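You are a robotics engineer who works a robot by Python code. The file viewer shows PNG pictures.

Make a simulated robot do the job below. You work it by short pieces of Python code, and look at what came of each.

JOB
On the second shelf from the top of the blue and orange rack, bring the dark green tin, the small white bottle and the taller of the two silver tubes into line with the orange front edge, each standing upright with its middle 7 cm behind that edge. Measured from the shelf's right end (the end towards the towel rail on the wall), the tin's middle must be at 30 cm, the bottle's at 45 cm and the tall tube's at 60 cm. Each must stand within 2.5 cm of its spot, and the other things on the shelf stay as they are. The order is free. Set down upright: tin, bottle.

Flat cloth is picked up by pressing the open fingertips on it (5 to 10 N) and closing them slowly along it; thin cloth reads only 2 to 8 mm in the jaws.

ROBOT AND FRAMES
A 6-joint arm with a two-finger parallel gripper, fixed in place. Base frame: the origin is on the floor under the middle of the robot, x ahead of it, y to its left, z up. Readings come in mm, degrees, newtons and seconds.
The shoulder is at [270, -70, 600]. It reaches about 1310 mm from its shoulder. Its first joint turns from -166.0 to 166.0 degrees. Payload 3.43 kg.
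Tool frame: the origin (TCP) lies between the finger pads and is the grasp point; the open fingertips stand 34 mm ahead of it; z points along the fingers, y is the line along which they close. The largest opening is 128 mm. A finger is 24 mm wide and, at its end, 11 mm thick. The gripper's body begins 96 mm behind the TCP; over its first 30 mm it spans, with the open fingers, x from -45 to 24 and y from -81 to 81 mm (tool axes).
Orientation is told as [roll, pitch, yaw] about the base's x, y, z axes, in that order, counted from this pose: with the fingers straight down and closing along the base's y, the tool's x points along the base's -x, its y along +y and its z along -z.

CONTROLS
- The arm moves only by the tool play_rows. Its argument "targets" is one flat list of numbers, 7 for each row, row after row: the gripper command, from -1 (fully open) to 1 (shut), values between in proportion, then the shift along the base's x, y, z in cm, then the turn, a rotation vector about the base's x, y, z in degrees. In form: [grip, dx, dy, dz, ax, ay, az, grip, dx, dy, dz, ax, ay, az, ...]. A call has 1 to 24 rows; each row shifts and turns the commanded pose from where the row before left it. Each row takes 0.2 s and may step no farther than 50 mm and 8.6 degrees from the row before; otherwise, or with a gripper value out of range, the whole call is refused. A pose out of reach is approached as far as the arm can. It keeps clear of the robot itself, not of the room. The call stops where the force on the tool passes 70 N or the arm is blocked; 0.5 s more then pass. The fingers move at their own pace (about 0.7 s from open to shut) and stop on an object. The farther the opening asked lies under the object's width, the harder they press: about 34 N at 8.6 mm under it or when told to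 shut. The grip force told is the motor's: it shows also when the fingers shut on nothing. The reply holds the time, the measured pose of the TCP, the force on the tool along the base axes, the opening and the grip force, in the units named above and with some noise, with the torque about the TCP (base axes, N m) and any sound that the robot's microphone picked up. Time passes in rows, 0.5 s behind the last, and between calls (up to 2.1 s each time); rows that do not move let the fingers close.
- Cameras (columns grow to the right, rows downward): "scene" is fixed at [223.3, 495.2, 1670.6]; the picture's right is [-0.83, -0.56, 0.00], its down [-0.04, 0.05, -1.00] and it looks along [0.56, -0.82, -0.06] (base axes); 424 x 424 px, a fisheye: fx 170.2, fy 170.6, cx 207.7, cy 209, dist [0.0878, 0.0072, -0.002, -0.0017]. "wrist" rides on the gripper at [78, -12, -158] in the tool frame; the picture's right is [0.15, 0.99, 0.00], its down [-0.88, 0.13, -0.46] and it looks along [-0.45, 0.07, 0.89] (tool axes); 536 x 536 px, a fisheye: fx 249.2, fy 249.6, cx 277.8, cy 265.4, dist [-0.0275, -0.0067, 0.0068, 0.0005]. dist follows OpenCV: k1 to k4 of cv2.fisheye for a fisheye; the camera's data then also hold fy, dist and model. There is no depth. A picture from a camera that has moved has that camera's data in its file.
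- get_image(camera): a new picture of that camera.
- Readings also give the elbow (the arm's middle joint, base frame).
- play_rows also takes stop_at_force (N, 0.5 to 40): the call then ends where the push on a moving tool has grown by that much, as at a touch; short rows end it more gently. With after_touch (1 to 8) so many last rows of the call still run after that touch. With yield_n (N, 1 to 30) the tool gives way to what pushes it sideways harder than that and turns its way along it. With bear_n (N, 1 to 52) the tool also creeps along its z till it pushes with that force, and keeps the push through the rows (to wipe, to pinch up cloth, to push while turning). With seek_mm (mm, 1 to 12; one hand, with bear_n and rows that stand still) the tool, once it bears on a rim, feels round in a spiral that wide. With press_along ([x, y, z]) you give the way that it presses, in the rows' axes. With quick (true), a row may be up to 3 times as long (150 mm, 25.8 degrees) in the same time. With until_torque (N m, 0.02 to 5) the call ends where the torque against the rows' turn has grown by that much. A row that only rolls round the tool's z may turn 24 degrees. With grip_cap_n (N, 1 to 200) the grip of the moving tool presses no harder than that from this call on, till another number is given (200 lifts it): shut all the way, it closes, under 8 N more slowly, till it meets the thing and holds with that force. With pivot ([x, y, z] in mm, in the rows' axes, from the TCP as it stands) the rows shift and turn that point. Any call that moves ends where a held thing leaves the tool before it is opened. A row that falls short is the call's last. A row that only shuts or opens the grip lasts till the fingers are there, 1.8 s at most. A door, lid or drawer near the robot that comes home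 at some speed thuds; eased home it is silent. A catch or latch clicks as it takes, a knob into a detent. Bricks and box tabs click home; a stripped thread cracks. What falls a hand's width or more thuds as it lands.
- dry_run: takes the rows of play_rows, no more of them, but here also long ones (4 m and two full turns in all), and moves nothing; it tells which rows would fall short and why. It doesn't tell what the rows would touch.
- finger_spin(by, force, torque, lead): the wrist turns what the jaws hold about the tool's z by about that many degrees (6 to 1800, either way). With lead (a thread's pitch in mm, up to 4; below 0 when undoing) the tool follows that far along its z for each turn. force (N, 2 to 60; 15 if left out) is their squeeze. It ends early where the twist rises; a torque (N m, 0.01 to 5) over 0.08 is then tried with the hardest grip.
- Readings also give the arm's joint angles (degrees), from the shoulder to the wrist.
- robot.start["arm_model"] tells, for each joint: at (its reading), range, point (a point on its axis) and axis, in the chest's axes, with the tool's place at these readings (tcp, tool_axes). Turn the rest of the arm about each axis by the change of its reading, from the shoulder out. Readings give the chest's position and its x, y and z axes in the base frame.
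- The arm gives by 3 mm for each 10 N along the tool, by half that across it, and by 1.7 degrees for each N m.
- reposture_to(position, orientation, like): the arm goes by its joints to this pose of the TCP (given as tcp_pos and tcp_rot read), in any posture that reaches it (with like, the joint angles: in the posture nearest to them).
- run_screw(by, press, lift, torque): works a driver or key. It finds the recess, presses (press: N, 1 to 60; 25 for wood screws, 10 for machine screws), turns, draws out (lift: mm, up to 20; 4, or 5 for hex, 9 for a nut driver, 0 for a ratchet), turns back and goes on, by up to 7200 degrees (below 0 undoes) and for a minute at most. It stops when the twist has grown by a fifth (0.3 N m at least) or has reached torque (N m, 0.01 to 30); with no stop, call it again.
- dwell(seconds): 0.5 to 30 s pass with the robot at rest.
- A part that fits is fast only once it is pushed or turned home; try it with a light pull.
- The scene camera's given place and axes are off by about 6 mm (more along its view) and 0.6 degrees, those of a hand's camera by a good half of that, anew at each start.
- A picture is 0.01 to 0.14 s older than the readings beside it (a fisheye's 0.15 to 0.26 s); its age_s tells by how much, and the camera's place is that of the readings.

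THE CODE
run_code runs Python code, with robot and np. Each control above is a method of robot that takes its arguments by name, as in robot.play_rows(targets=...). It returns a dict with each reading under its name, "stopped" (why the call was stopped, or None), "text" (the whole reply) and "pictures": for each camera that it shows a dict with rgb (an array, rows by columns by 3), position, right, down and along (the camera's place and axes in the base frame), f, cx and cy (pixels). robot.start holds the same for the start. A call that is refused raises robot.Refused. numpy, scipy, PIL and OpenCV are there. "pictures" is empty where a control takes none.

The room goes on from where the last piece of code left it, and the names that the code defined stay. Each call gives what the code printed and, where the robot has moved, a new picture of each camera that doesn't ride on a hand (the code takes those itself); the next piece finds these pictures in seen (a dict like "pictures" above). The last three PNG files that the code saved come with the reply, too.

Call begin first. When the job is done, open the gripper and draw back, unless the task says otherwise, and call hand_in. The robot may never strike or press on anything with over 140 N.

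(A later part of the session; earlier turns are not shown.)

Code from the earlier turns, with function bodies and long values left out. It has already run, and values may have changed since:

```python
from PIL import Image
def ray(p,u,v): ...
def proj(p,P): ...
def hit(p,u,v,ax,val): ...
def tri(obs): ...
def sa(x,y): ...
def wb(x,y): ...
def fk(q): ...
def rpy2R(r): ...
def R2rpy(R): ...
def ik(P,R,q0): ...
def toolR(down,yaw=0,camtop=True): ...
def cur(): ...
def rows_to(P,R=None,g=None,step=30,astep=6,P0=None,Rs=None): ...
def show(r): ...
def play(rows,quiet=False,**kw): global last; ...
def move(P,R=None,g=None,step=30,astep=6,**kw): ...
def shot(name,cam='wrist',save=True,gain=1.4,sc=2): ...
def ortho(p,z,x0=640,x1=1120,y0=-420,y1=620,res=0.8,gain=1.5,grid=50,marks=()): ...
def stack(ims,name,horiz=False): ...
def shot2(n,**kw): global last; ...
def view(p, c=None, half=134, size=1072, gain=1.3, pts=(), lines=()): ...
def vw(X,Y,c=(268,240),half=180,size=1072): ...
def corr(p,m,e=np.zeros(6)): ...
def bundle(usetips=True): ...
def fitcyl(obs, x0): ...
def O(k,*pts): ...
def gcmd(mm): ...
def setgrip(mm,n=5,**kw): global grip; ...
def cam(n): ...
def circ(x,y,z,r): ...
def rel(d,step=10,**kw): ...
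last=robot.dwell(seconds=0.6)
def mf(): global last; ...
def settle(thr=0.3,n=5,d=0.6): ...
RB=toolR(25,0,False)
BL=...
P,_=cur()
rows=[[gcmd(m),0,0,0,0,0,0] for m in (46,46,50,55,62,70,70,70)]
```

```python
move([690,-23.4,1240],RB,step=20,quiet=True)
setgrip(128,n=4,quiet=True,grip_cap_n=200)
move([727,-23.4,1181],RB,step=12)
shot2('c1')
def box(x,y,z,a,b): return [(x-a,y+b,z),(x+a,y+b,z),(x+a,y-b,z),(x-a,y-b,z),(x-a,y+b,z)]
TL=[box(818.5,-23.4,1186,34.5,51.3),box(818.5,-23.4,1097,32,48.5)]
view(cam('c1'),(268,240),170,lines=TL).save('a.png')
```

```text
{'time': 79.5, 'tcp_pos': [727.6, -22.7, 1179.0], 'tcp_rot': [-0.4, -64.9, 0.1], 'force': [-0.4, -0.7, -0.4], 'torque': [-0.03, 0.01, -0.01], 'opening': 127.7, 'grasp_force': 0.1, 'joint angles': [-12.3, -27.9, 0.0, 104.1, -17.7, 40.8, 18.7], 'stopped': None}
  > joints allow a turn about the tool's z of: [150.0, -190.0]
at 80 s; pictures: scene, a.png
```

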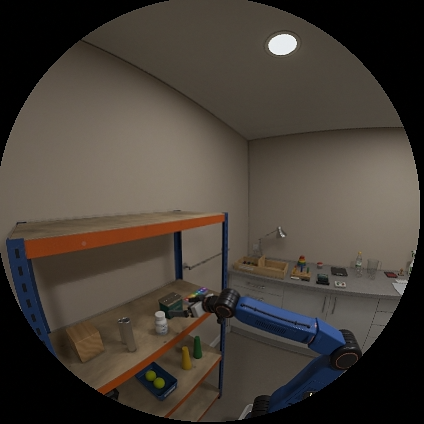

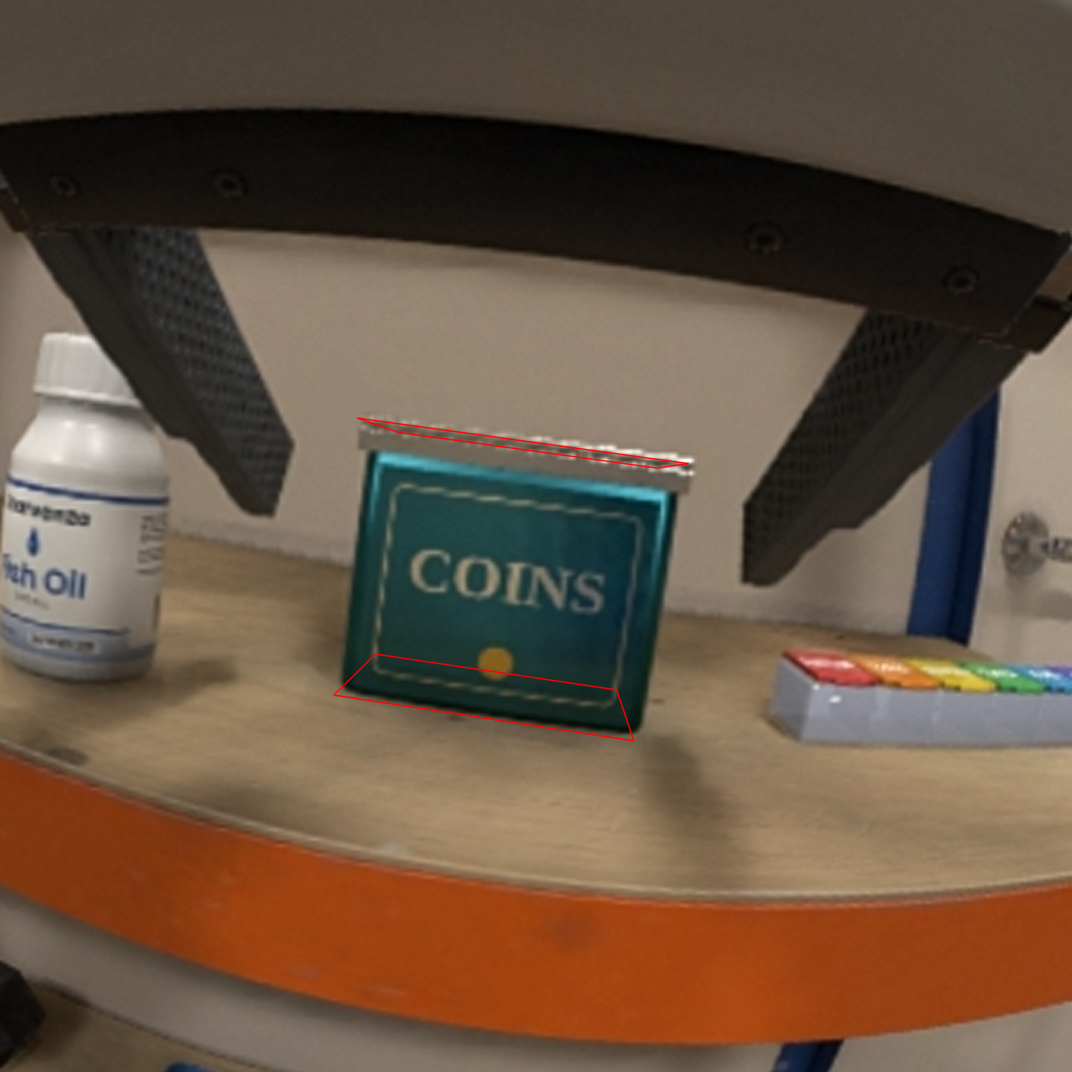

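```python
P,_=cur()
rel(np.array([817,-24,1141])-P,step=6,stop_at_force=4)
shot2('c2');show(last)
view(cam('c2'),(268,250),200,lines=TL).save('a.png')
```

```text
{'time': 84.8, 'tcp_pos': [818.6, -23.3, 1143.0], 'tcp_rot': [-0.4, -64.9, 0.1], 'force': [-0.1, -1.4, 0.2], 'torque': [0.04, 0.0, 0.04], 'opening': 127.7, 'grasp_force': 0.0, 'joint angles': [-8.5, -20.3, 0.0, 103.9, -15.0, 32.6, 16.3], 'stopped': None}
  > joints allow a turn about the tool's z of: [150.0, -190.0]
{'time': 85.4, 'tcp_pos': [818.7, -23.3, 1143.0], 'tcp_rot': [-0.4, -64.9, 0.1], 'force': [0.9, 0.0, 0.3], 'torque': [-0.03, 0.0, -0.01], 'opening': 127.7, 'grasp_force': 0.1, 'joint angles': [-8.5, -20.3, 0.0, 103.9, -15.0, 32.6, 16.3], 'stopped': None}
  > mean force: [0.26, -0.15, 0.24]
at 85 s; pictures: scene, a.png
```

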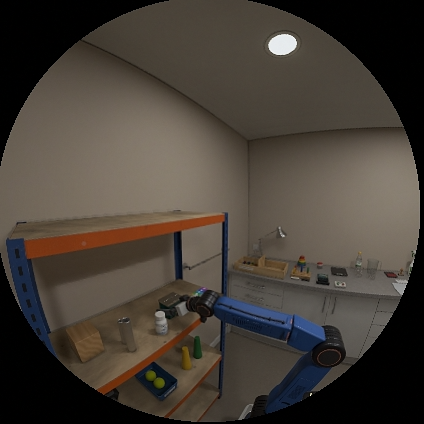

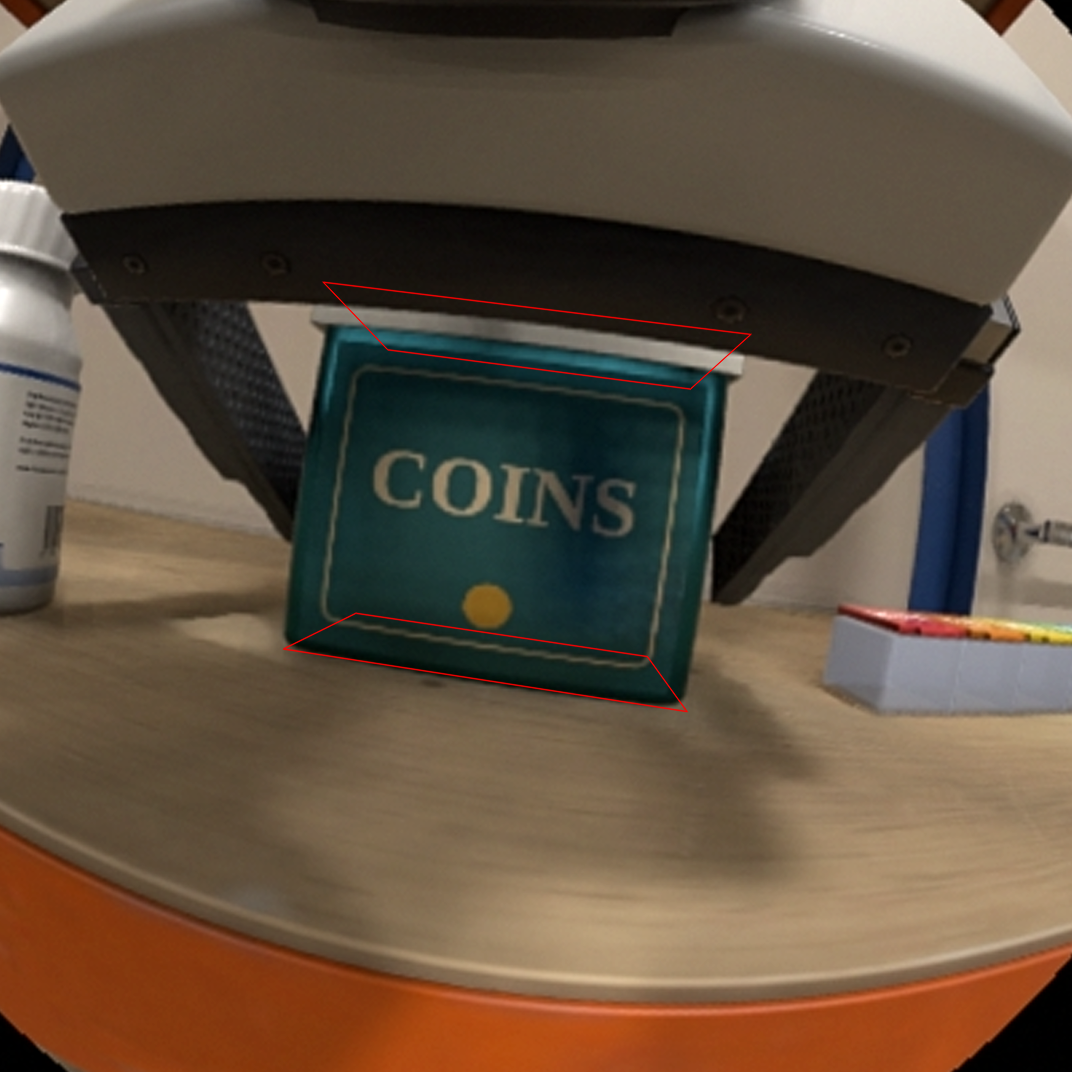

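```python
rel([0,0,-4],step=2,stop_at_force=4,quiet=True)
play([[gcmd(m),0,0,0,0,0,0] for m in (120,112,106,104)],quiet=True)
setgrip(0,n=8,grip_cap_n=30)
shot2('c3');cz0=cur()[0].copy()
rel([0,0,10],step=2.5)
print(mf())
shot2('c4');show(last)
stack([view(cam('c3'),(268,250),120,size=700),view(cam('c4'),(268,250),120,size=700)],'a.png',True)
```

```text
{'time': 90.1, 'tcp_pos': [817.7, -24.3, 1140.5], 'tcp_rot': [-0.4, -65.0, 0.2], 'force': [0.1, 0.0, 3.7], 'torque': [0.07, -0.02, -0.1], 'opening': 99.8, 'grasp_force': 30.5, 'joint angles': [-8.5, -20.4, 0.0, 104.4, -15.2, 32.1, 16.5], 'stopped': None}
  > mean force: [-0.44, -0.63, 2.3]
  > joints allow a turn about the tool's z of: [150.0, -190.0]
{'time': 91.9, 'tcp_pos': [817.6, -25.3, 1148.8], 'tcp_rot': [-0.4, -64.9, 0.2], 'force': [0.1, 0.1, -2.9], 'torque': [-0.02, 0.06, -0.04], 'opening': 99.8, 'grasp_force': 30.5, 'joint angles': [-8.5, -20.2, 0.0, 103.0, -14.7, 33.4, 15.9], 'stopped': None}
  > joints allow a turn about the tool's z of: [150.0, -190.0]
[ 0.   0.1 -3.4]
{'time': 93.3, 'tcp_pos': [817.6, -25.3, 1148.5], 'tcp_rot': [-0.3, -64.9, 0.2], 'force': [0.6, -0.4, -3.4], 'torque': [0.0, 0.04, -0.02], 'opening': 99.8, 'grasp_force': 30.4, 'joint angles': [-8.5, -20.2, 0.0, 103.1, -14.7, 33.3, 15.8], 'stopped': None}
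  > mean force: [0.15, 0.0, -3.38]
at 93 s; pictures: scene, a.png
```

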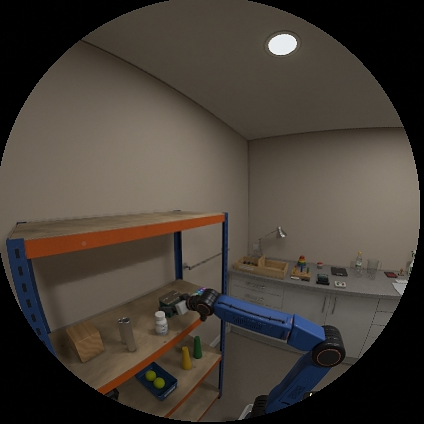

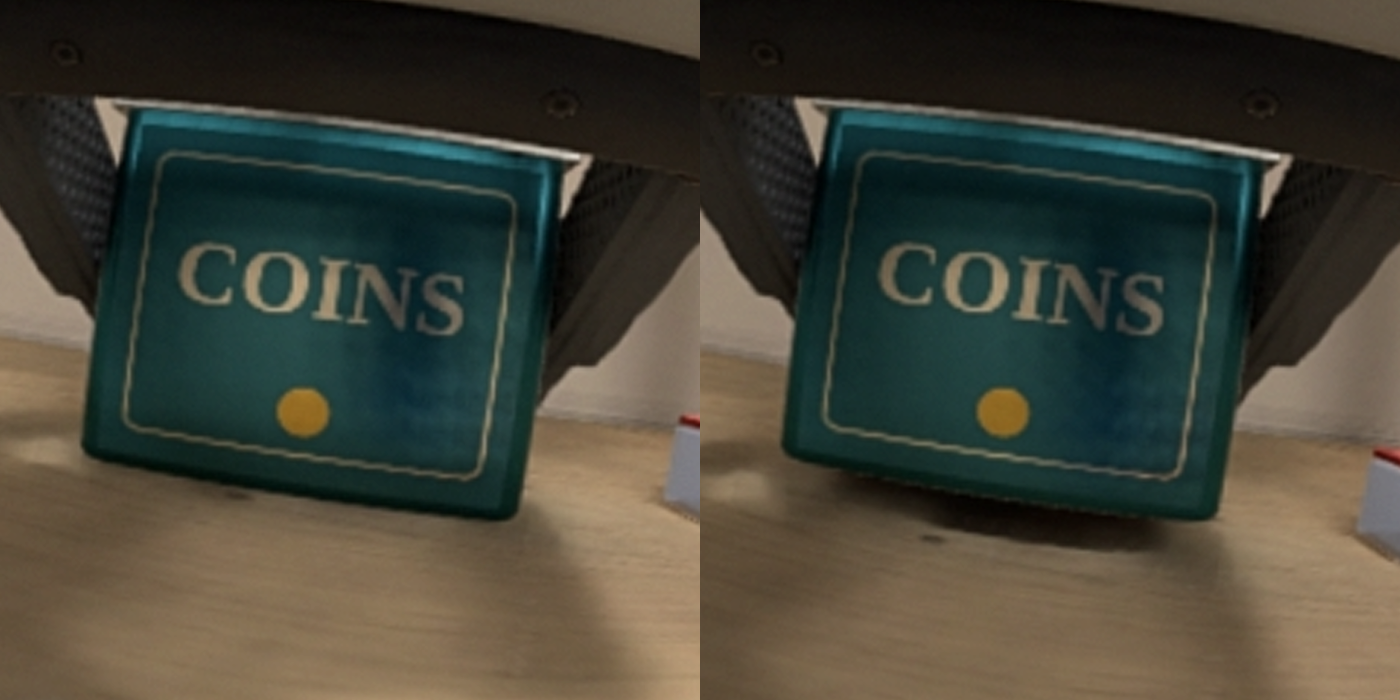

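```python
P,_=cur()
rel([753.5-P[0],-44-P[1],2],step=8)
print(mf())
shot2('c5')
stack([view(cam('c4'),(268,250),120,size=700),view(cam('c5'),(268,250),120,size=700)],'a.png',True)
```

```text
{'time': 95.5, 'tcp_pos': [752.0, -42.9, 1151.7], 'tcp_rot': [-0.3, -64.9, 0.1], 'force': [-0.1, 0.0, -3.6], 'torque': [0.01, 0.02, 0.0], 'opening': 99.8, 'grasp_force': 30.3, 'joint angles': [-6.4, -26.6, 0.0, 106.8, -10.5, 35.4, 11.2], 'stopped': None}
  > joints allow a turn about the tool's z of: [160.0, -180.0]
[ 0.1  0.1 -3.3]
at 97 s; pictures: scene, a.png
```

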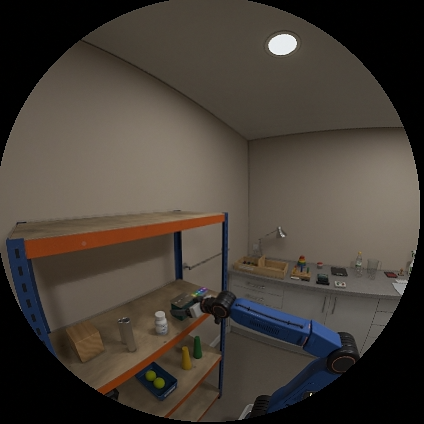

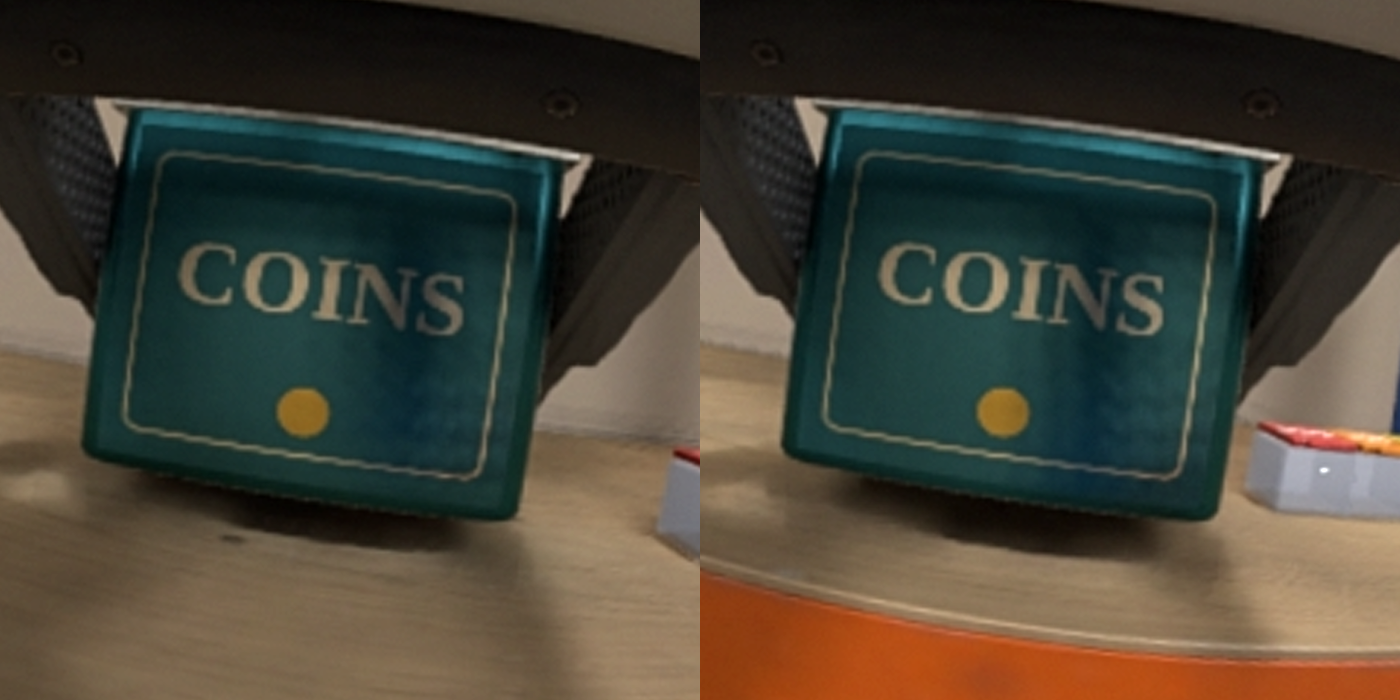

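```python
rel([1,-1,-16],step=1,stop_at_force=4)
settle(thr=-0.3)
shot2('c6')
view(cam('c6'),(268,250),160,lines=[box(754.5,-43.5,1097,32,50)]).save('a.png')
```

```text
{'time': 100.5, 'tcp_pos': [754.6, -44.1, 1140.1], 'tcp_rot': [-0.4, -65.0, 0.2], 'force': [-1.2, -0.9, 0.3], 'torque': [0.06, 0.11, 0.0], 'opening': 99.8, 'grasp_force': 30.6, 'joint angles': [-6.2, -26.7, 0.0, 108.2, -10.6, 34.0, 11.4], 'stopped': "stopped in row 16: the force on the tool changed by as much as was asked; the commanded pose now lies on the row's line, as far along as the tool got"}
  > joints allow a turn about the tool's z of: [160.0, -180.0]
  > stopped in row 16: the force on the tool changed by as much as was asked; the commanded pose now lies on the row's line, as far along as the tool got
[-0.  -0.3 -1.2] [754.6, -43.8, 1140.1]
[-0.  -0.2 -1.3] [754.6, -43.8, 1140.1]
[0.6 0.7 2.5] [754.3, -44.2, 1140.1]
at 104 s; pictures: scene, a.png
```

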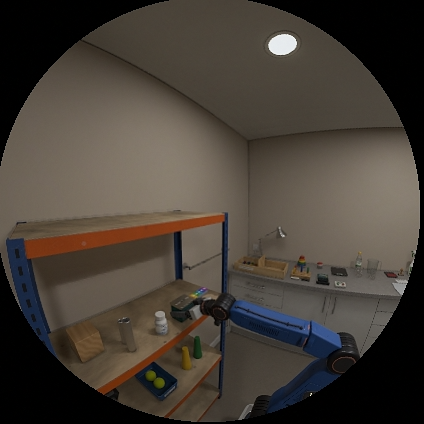

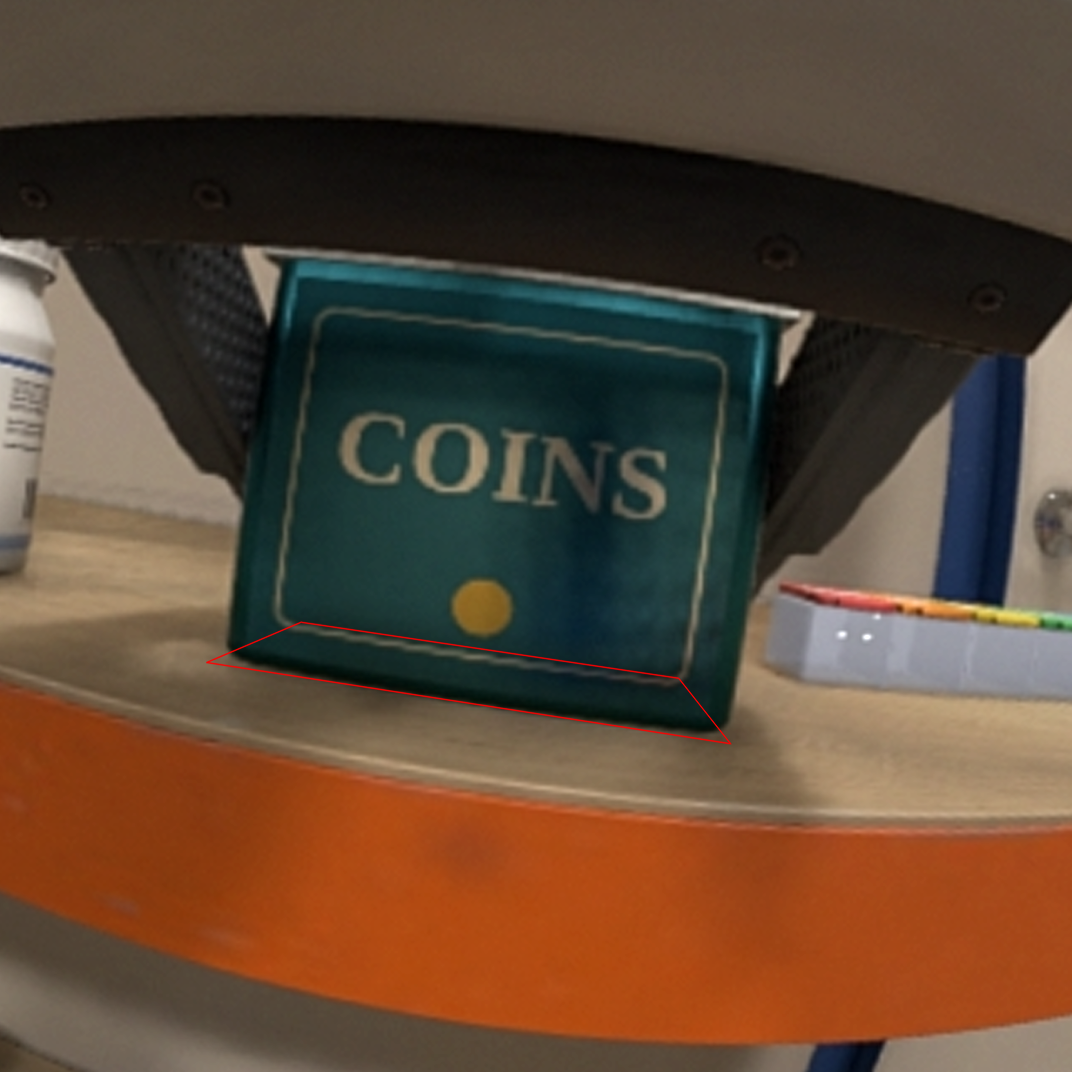

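```python
rows=[[gcmd(m),0,0,0,0,0,0] for m in (103,103,108,115,122,128,128,128)]
grip=-1;play(rows)
rel([-105,0,50],step=10,stop_at_force=6)
move([600,-44,1260],toolR(45,0,False),step=25,quiet=True)
for n,P,dn in [('f1',[590,-90,1290],55),('f2',[590,60,1290],55),('f3',[590,200,1290],55)]:
    move(P,toolR(dn,0,False),step=25,quiet=True);shot2(n)
show(last)
SP=[box(754.5,-43.5,1186,34.5,51.3),circ(754.5,106.5,1196,21),circ(754.5,106.5,1100,26),circ(754.5,256.5,1247,15.5),circ(754.5,256.5,1097,15.5),circ(812.5,259.3,1211,11)]
for n in ('f1','f2','f3'): view(cam(n),(268,240),200,lines=SP).save(n+'.png')
```

```text
{'time': 107.0, 'tcp_pos': [754.1, -44.2, 1140.2], 'tcp_rot': [-0.1, -64.8, -0.1], 'force': [0.2, -0.4, 0.3], 'torque': [-0.01, -0.04, 0.01], 'opening': 127.9, 'grasp_force': 0.1, 'joint angles': [-6.1, -26.7, 0.0, 108.1, -10.2, 34.3, 11.1], 'stopped': None}
  > mean force: [-0.1, -0.15, 0.09]
  > joints allow a turn about the tool's z of: [160.0, -180.0]
{'time': 112.1, 'tcp_pos': [649.5, -44.9, 1188.7], 'tcp_rot': [-1.0, -65.0, 0.6], 'force': [0.4, -0.3, 0.2], 'torque': [0.02, -0.01, 0.0], 'opening': 127.9, 'grasp_force': 0.1, 'joint angles': [-10.5, -35.1, 0.0, 106.0, -14.1, 45.3, 14.2], 'stopped': None}
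  > joints allow a turn about the tool's z of: [160.0, -180.0]
{'time': 120.3, 'tcp_pos': [590.0, 202.2, 1293.1], 'tcp_rot': [-0.1, -35.4, -0.1], 'force': [-0.5, 0.3, -0.7], 'torque': [0.04, 0.01, -0.04], 'opening': 127.9, 'grasp_force': 0.0, 'joint angles': [-57.5, -8.6, 0.0, 62.1, -30.3, 103.8, 44.3], 'stopped': None}
  > mean force: [-0.08, 0.09, 0.33]
at 120 s; pictures: scene, f1.png, f2.png, f3.png
```

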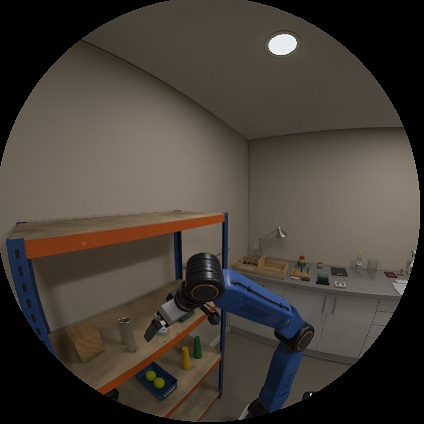

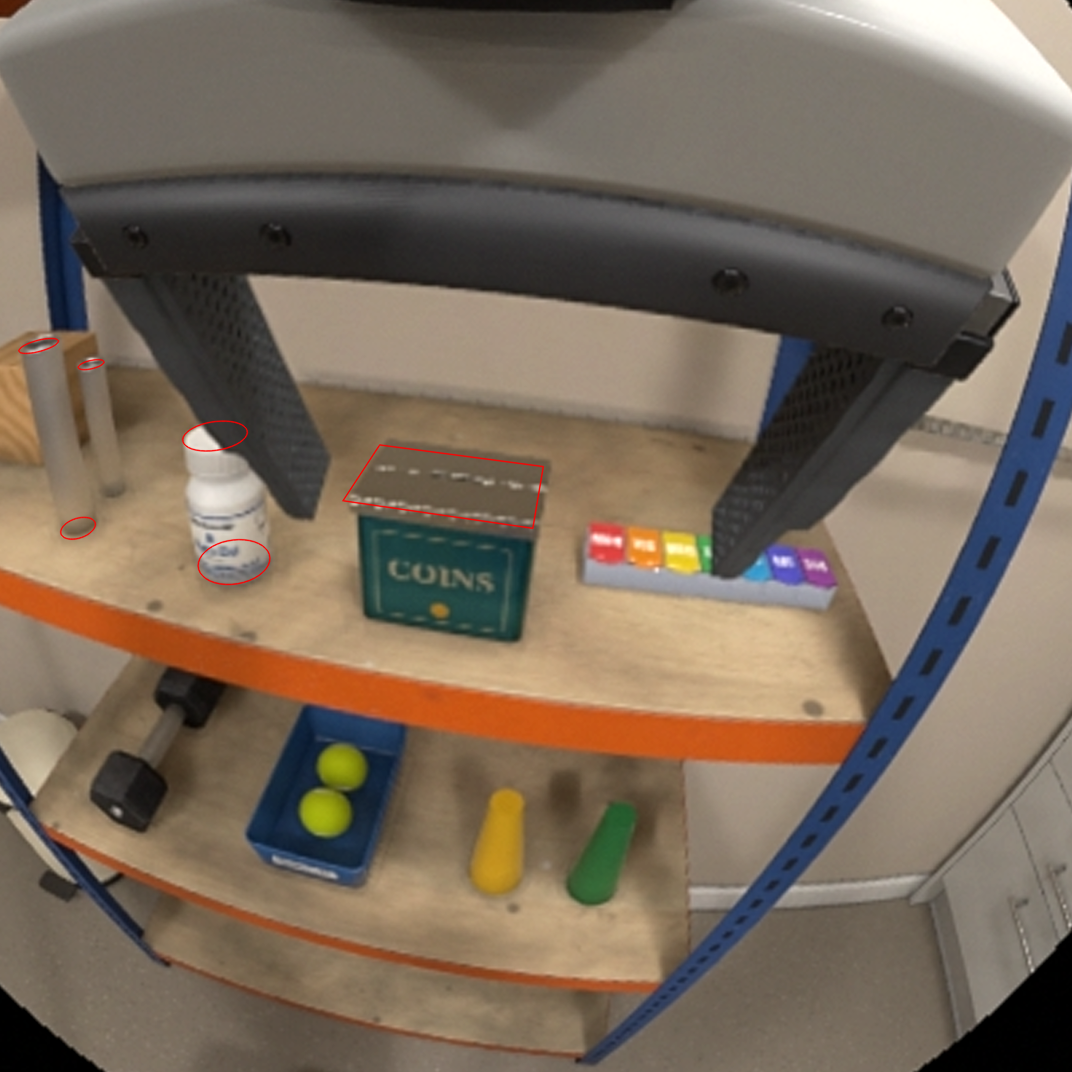

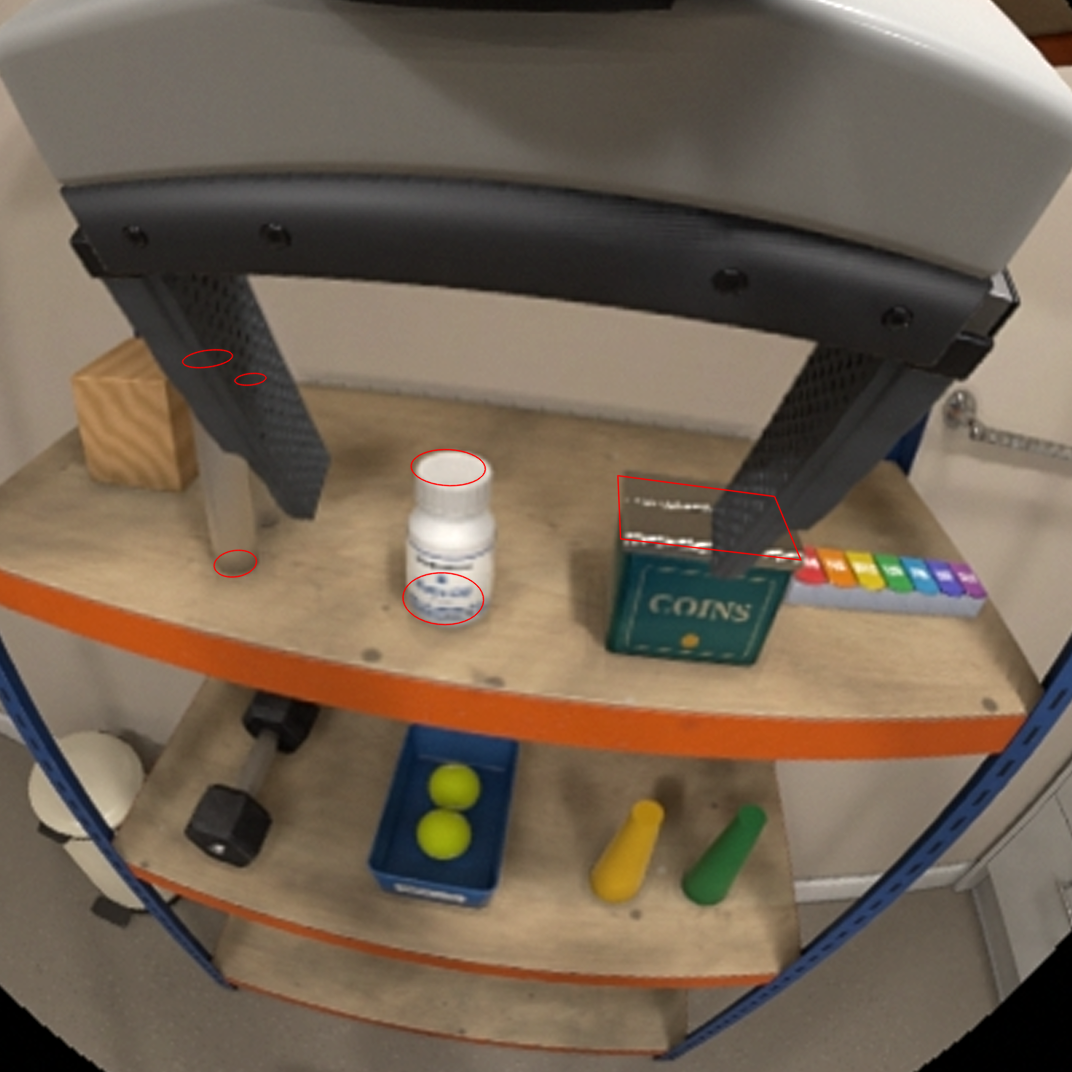

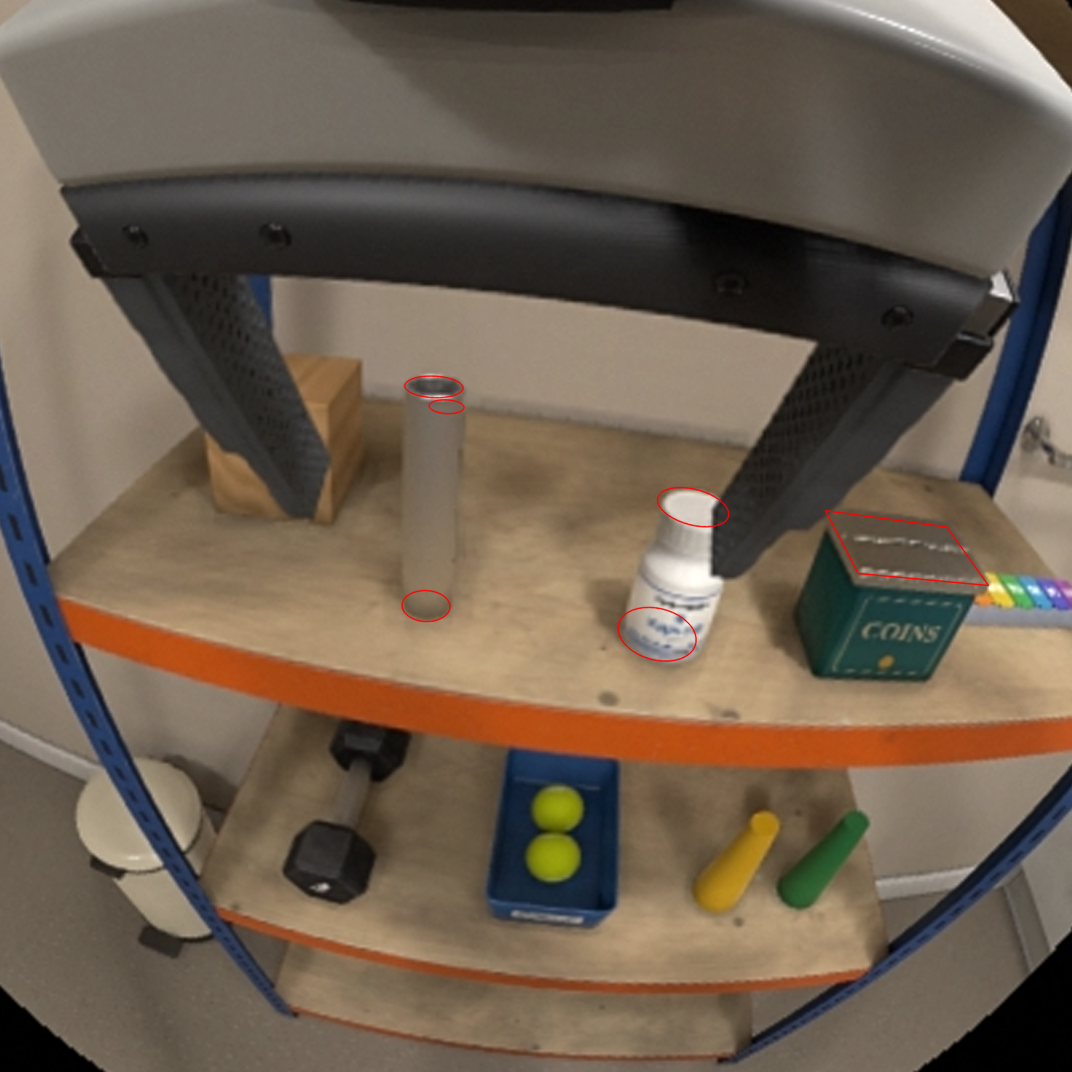

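```python
def H(n,X,Y,z): return hit(cam(n),*vw(X,Y,c=(268,240),half=200),2,z)
edge=[H('f1',300,657,1097),H('f1',600,708,1097),H('f1',850,723,1097),H('f2',500,699,1097),H('f3',400,685,1097),H('f3',100,613,1097)]
end=[H('f1',880,650,1097),H('f1',850,585,1097),H('f2',1020,650,1097),H('f2',950,535,1097)]
print(np.array(edge),np.array(end))
ex=np.mean([e[0] for e in edge]);ey=np.mean([e[1] for e in end])
tin=np.mean([H('f1',*q,1186) for q in [(350,499),(537,524),(550,461),(384,444)]],0)
bot=np.mean([H('f2',454,466,1197),H('f3',696,505,1197)],0)
tub=np.mean([H('f3',434,385,1248),H('f1',42,342,1248)],0)
for n,a in (('tin',tin),('bottle',bot),('tube',tub)): print(n,'behind edge',round(a[0]-ex,1),'from right end',round(a[1]-ey,1))
move([520,60,1200],toolR(60,0,False),step=25)
Image.fromarray(robot.get_image(camera='scene')['pictures']['scene']['rgb']).crop((0,190,260,424)).resize((1040,936),Image.LANCZOS).save('a.png')
```

```text
[[ 683.7   28.  1097. ]
 [ 683.  -145.6 1097. ]
 [ 683.6 -301.6 1097. ]
 [ 677.8   59.  1097. ]
 [ 682.   256.  1097. ]
 [ 680.5  464.3 1097. ]] [[ 753.5 -346.9 1097. ]
 [ 829.2 -345.5 1097. ]
 [ 754.8 -346.3 1097. ]
 [ 924.3 -352.1 1097. ]]
tin behind edge 76.7 from right end 301.2
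bottle behind edge 72.2 from right end 451.6
tube behind edge 74.2 from right end 603.7
{'time': 123.0, 'tcp_pos': [518.0, 61.1, 1198.6], 'tcp_rot': [0.0, -30.0, -0.3], 'force': [0.7, -0.6, -0.6], 'torque': [-0.05, 0.02, -0.01], 'opening': 127.9, 'grasp_force': 0.1, 'joint angles': [-47.2, -26.8, 0.0, 86.3, -21.9, 98.4, 39.9], 'stopped': None}
  > joints allow a turn about the tool's z of: [130.0, -210.0]
at 123 s; pictures: scene, a.png
```

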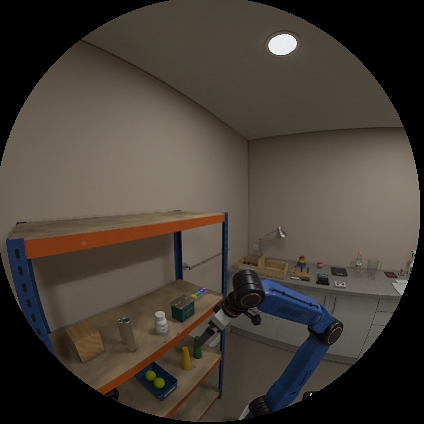

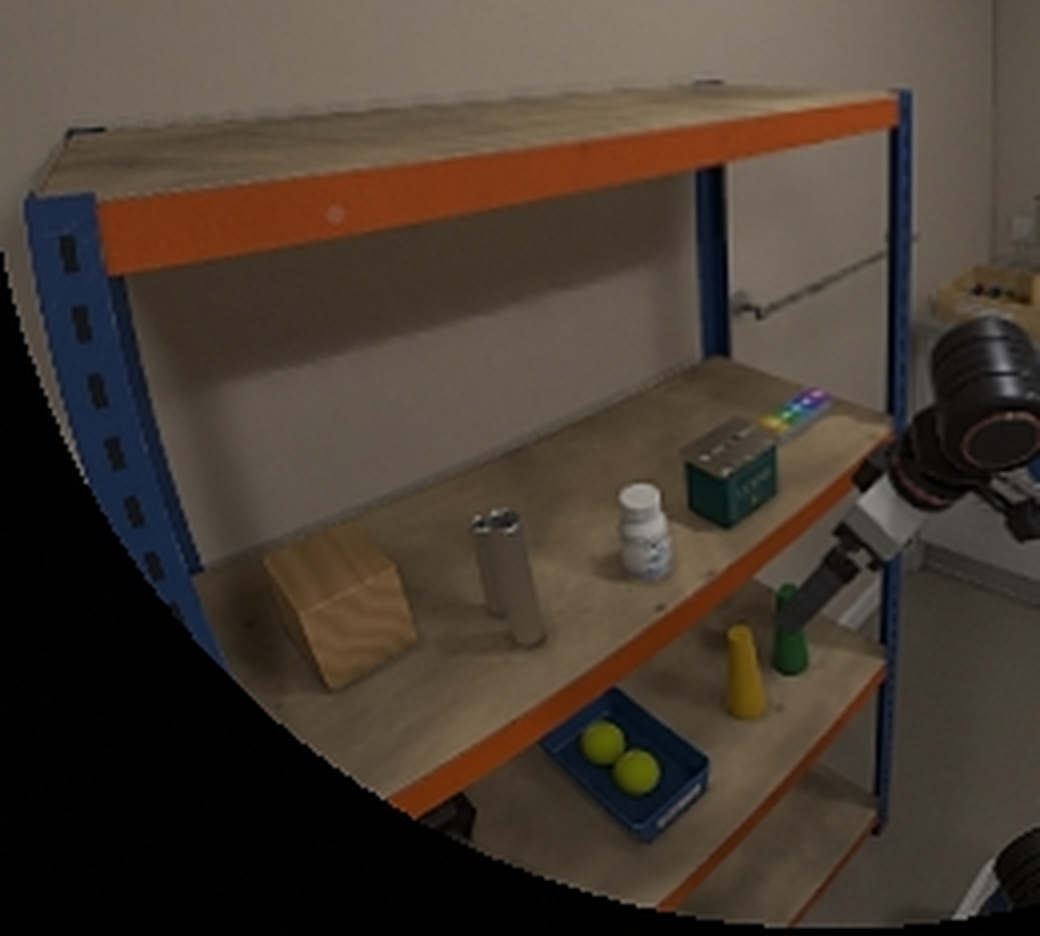

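Request:
hand_in()

```text
Handed in.
```

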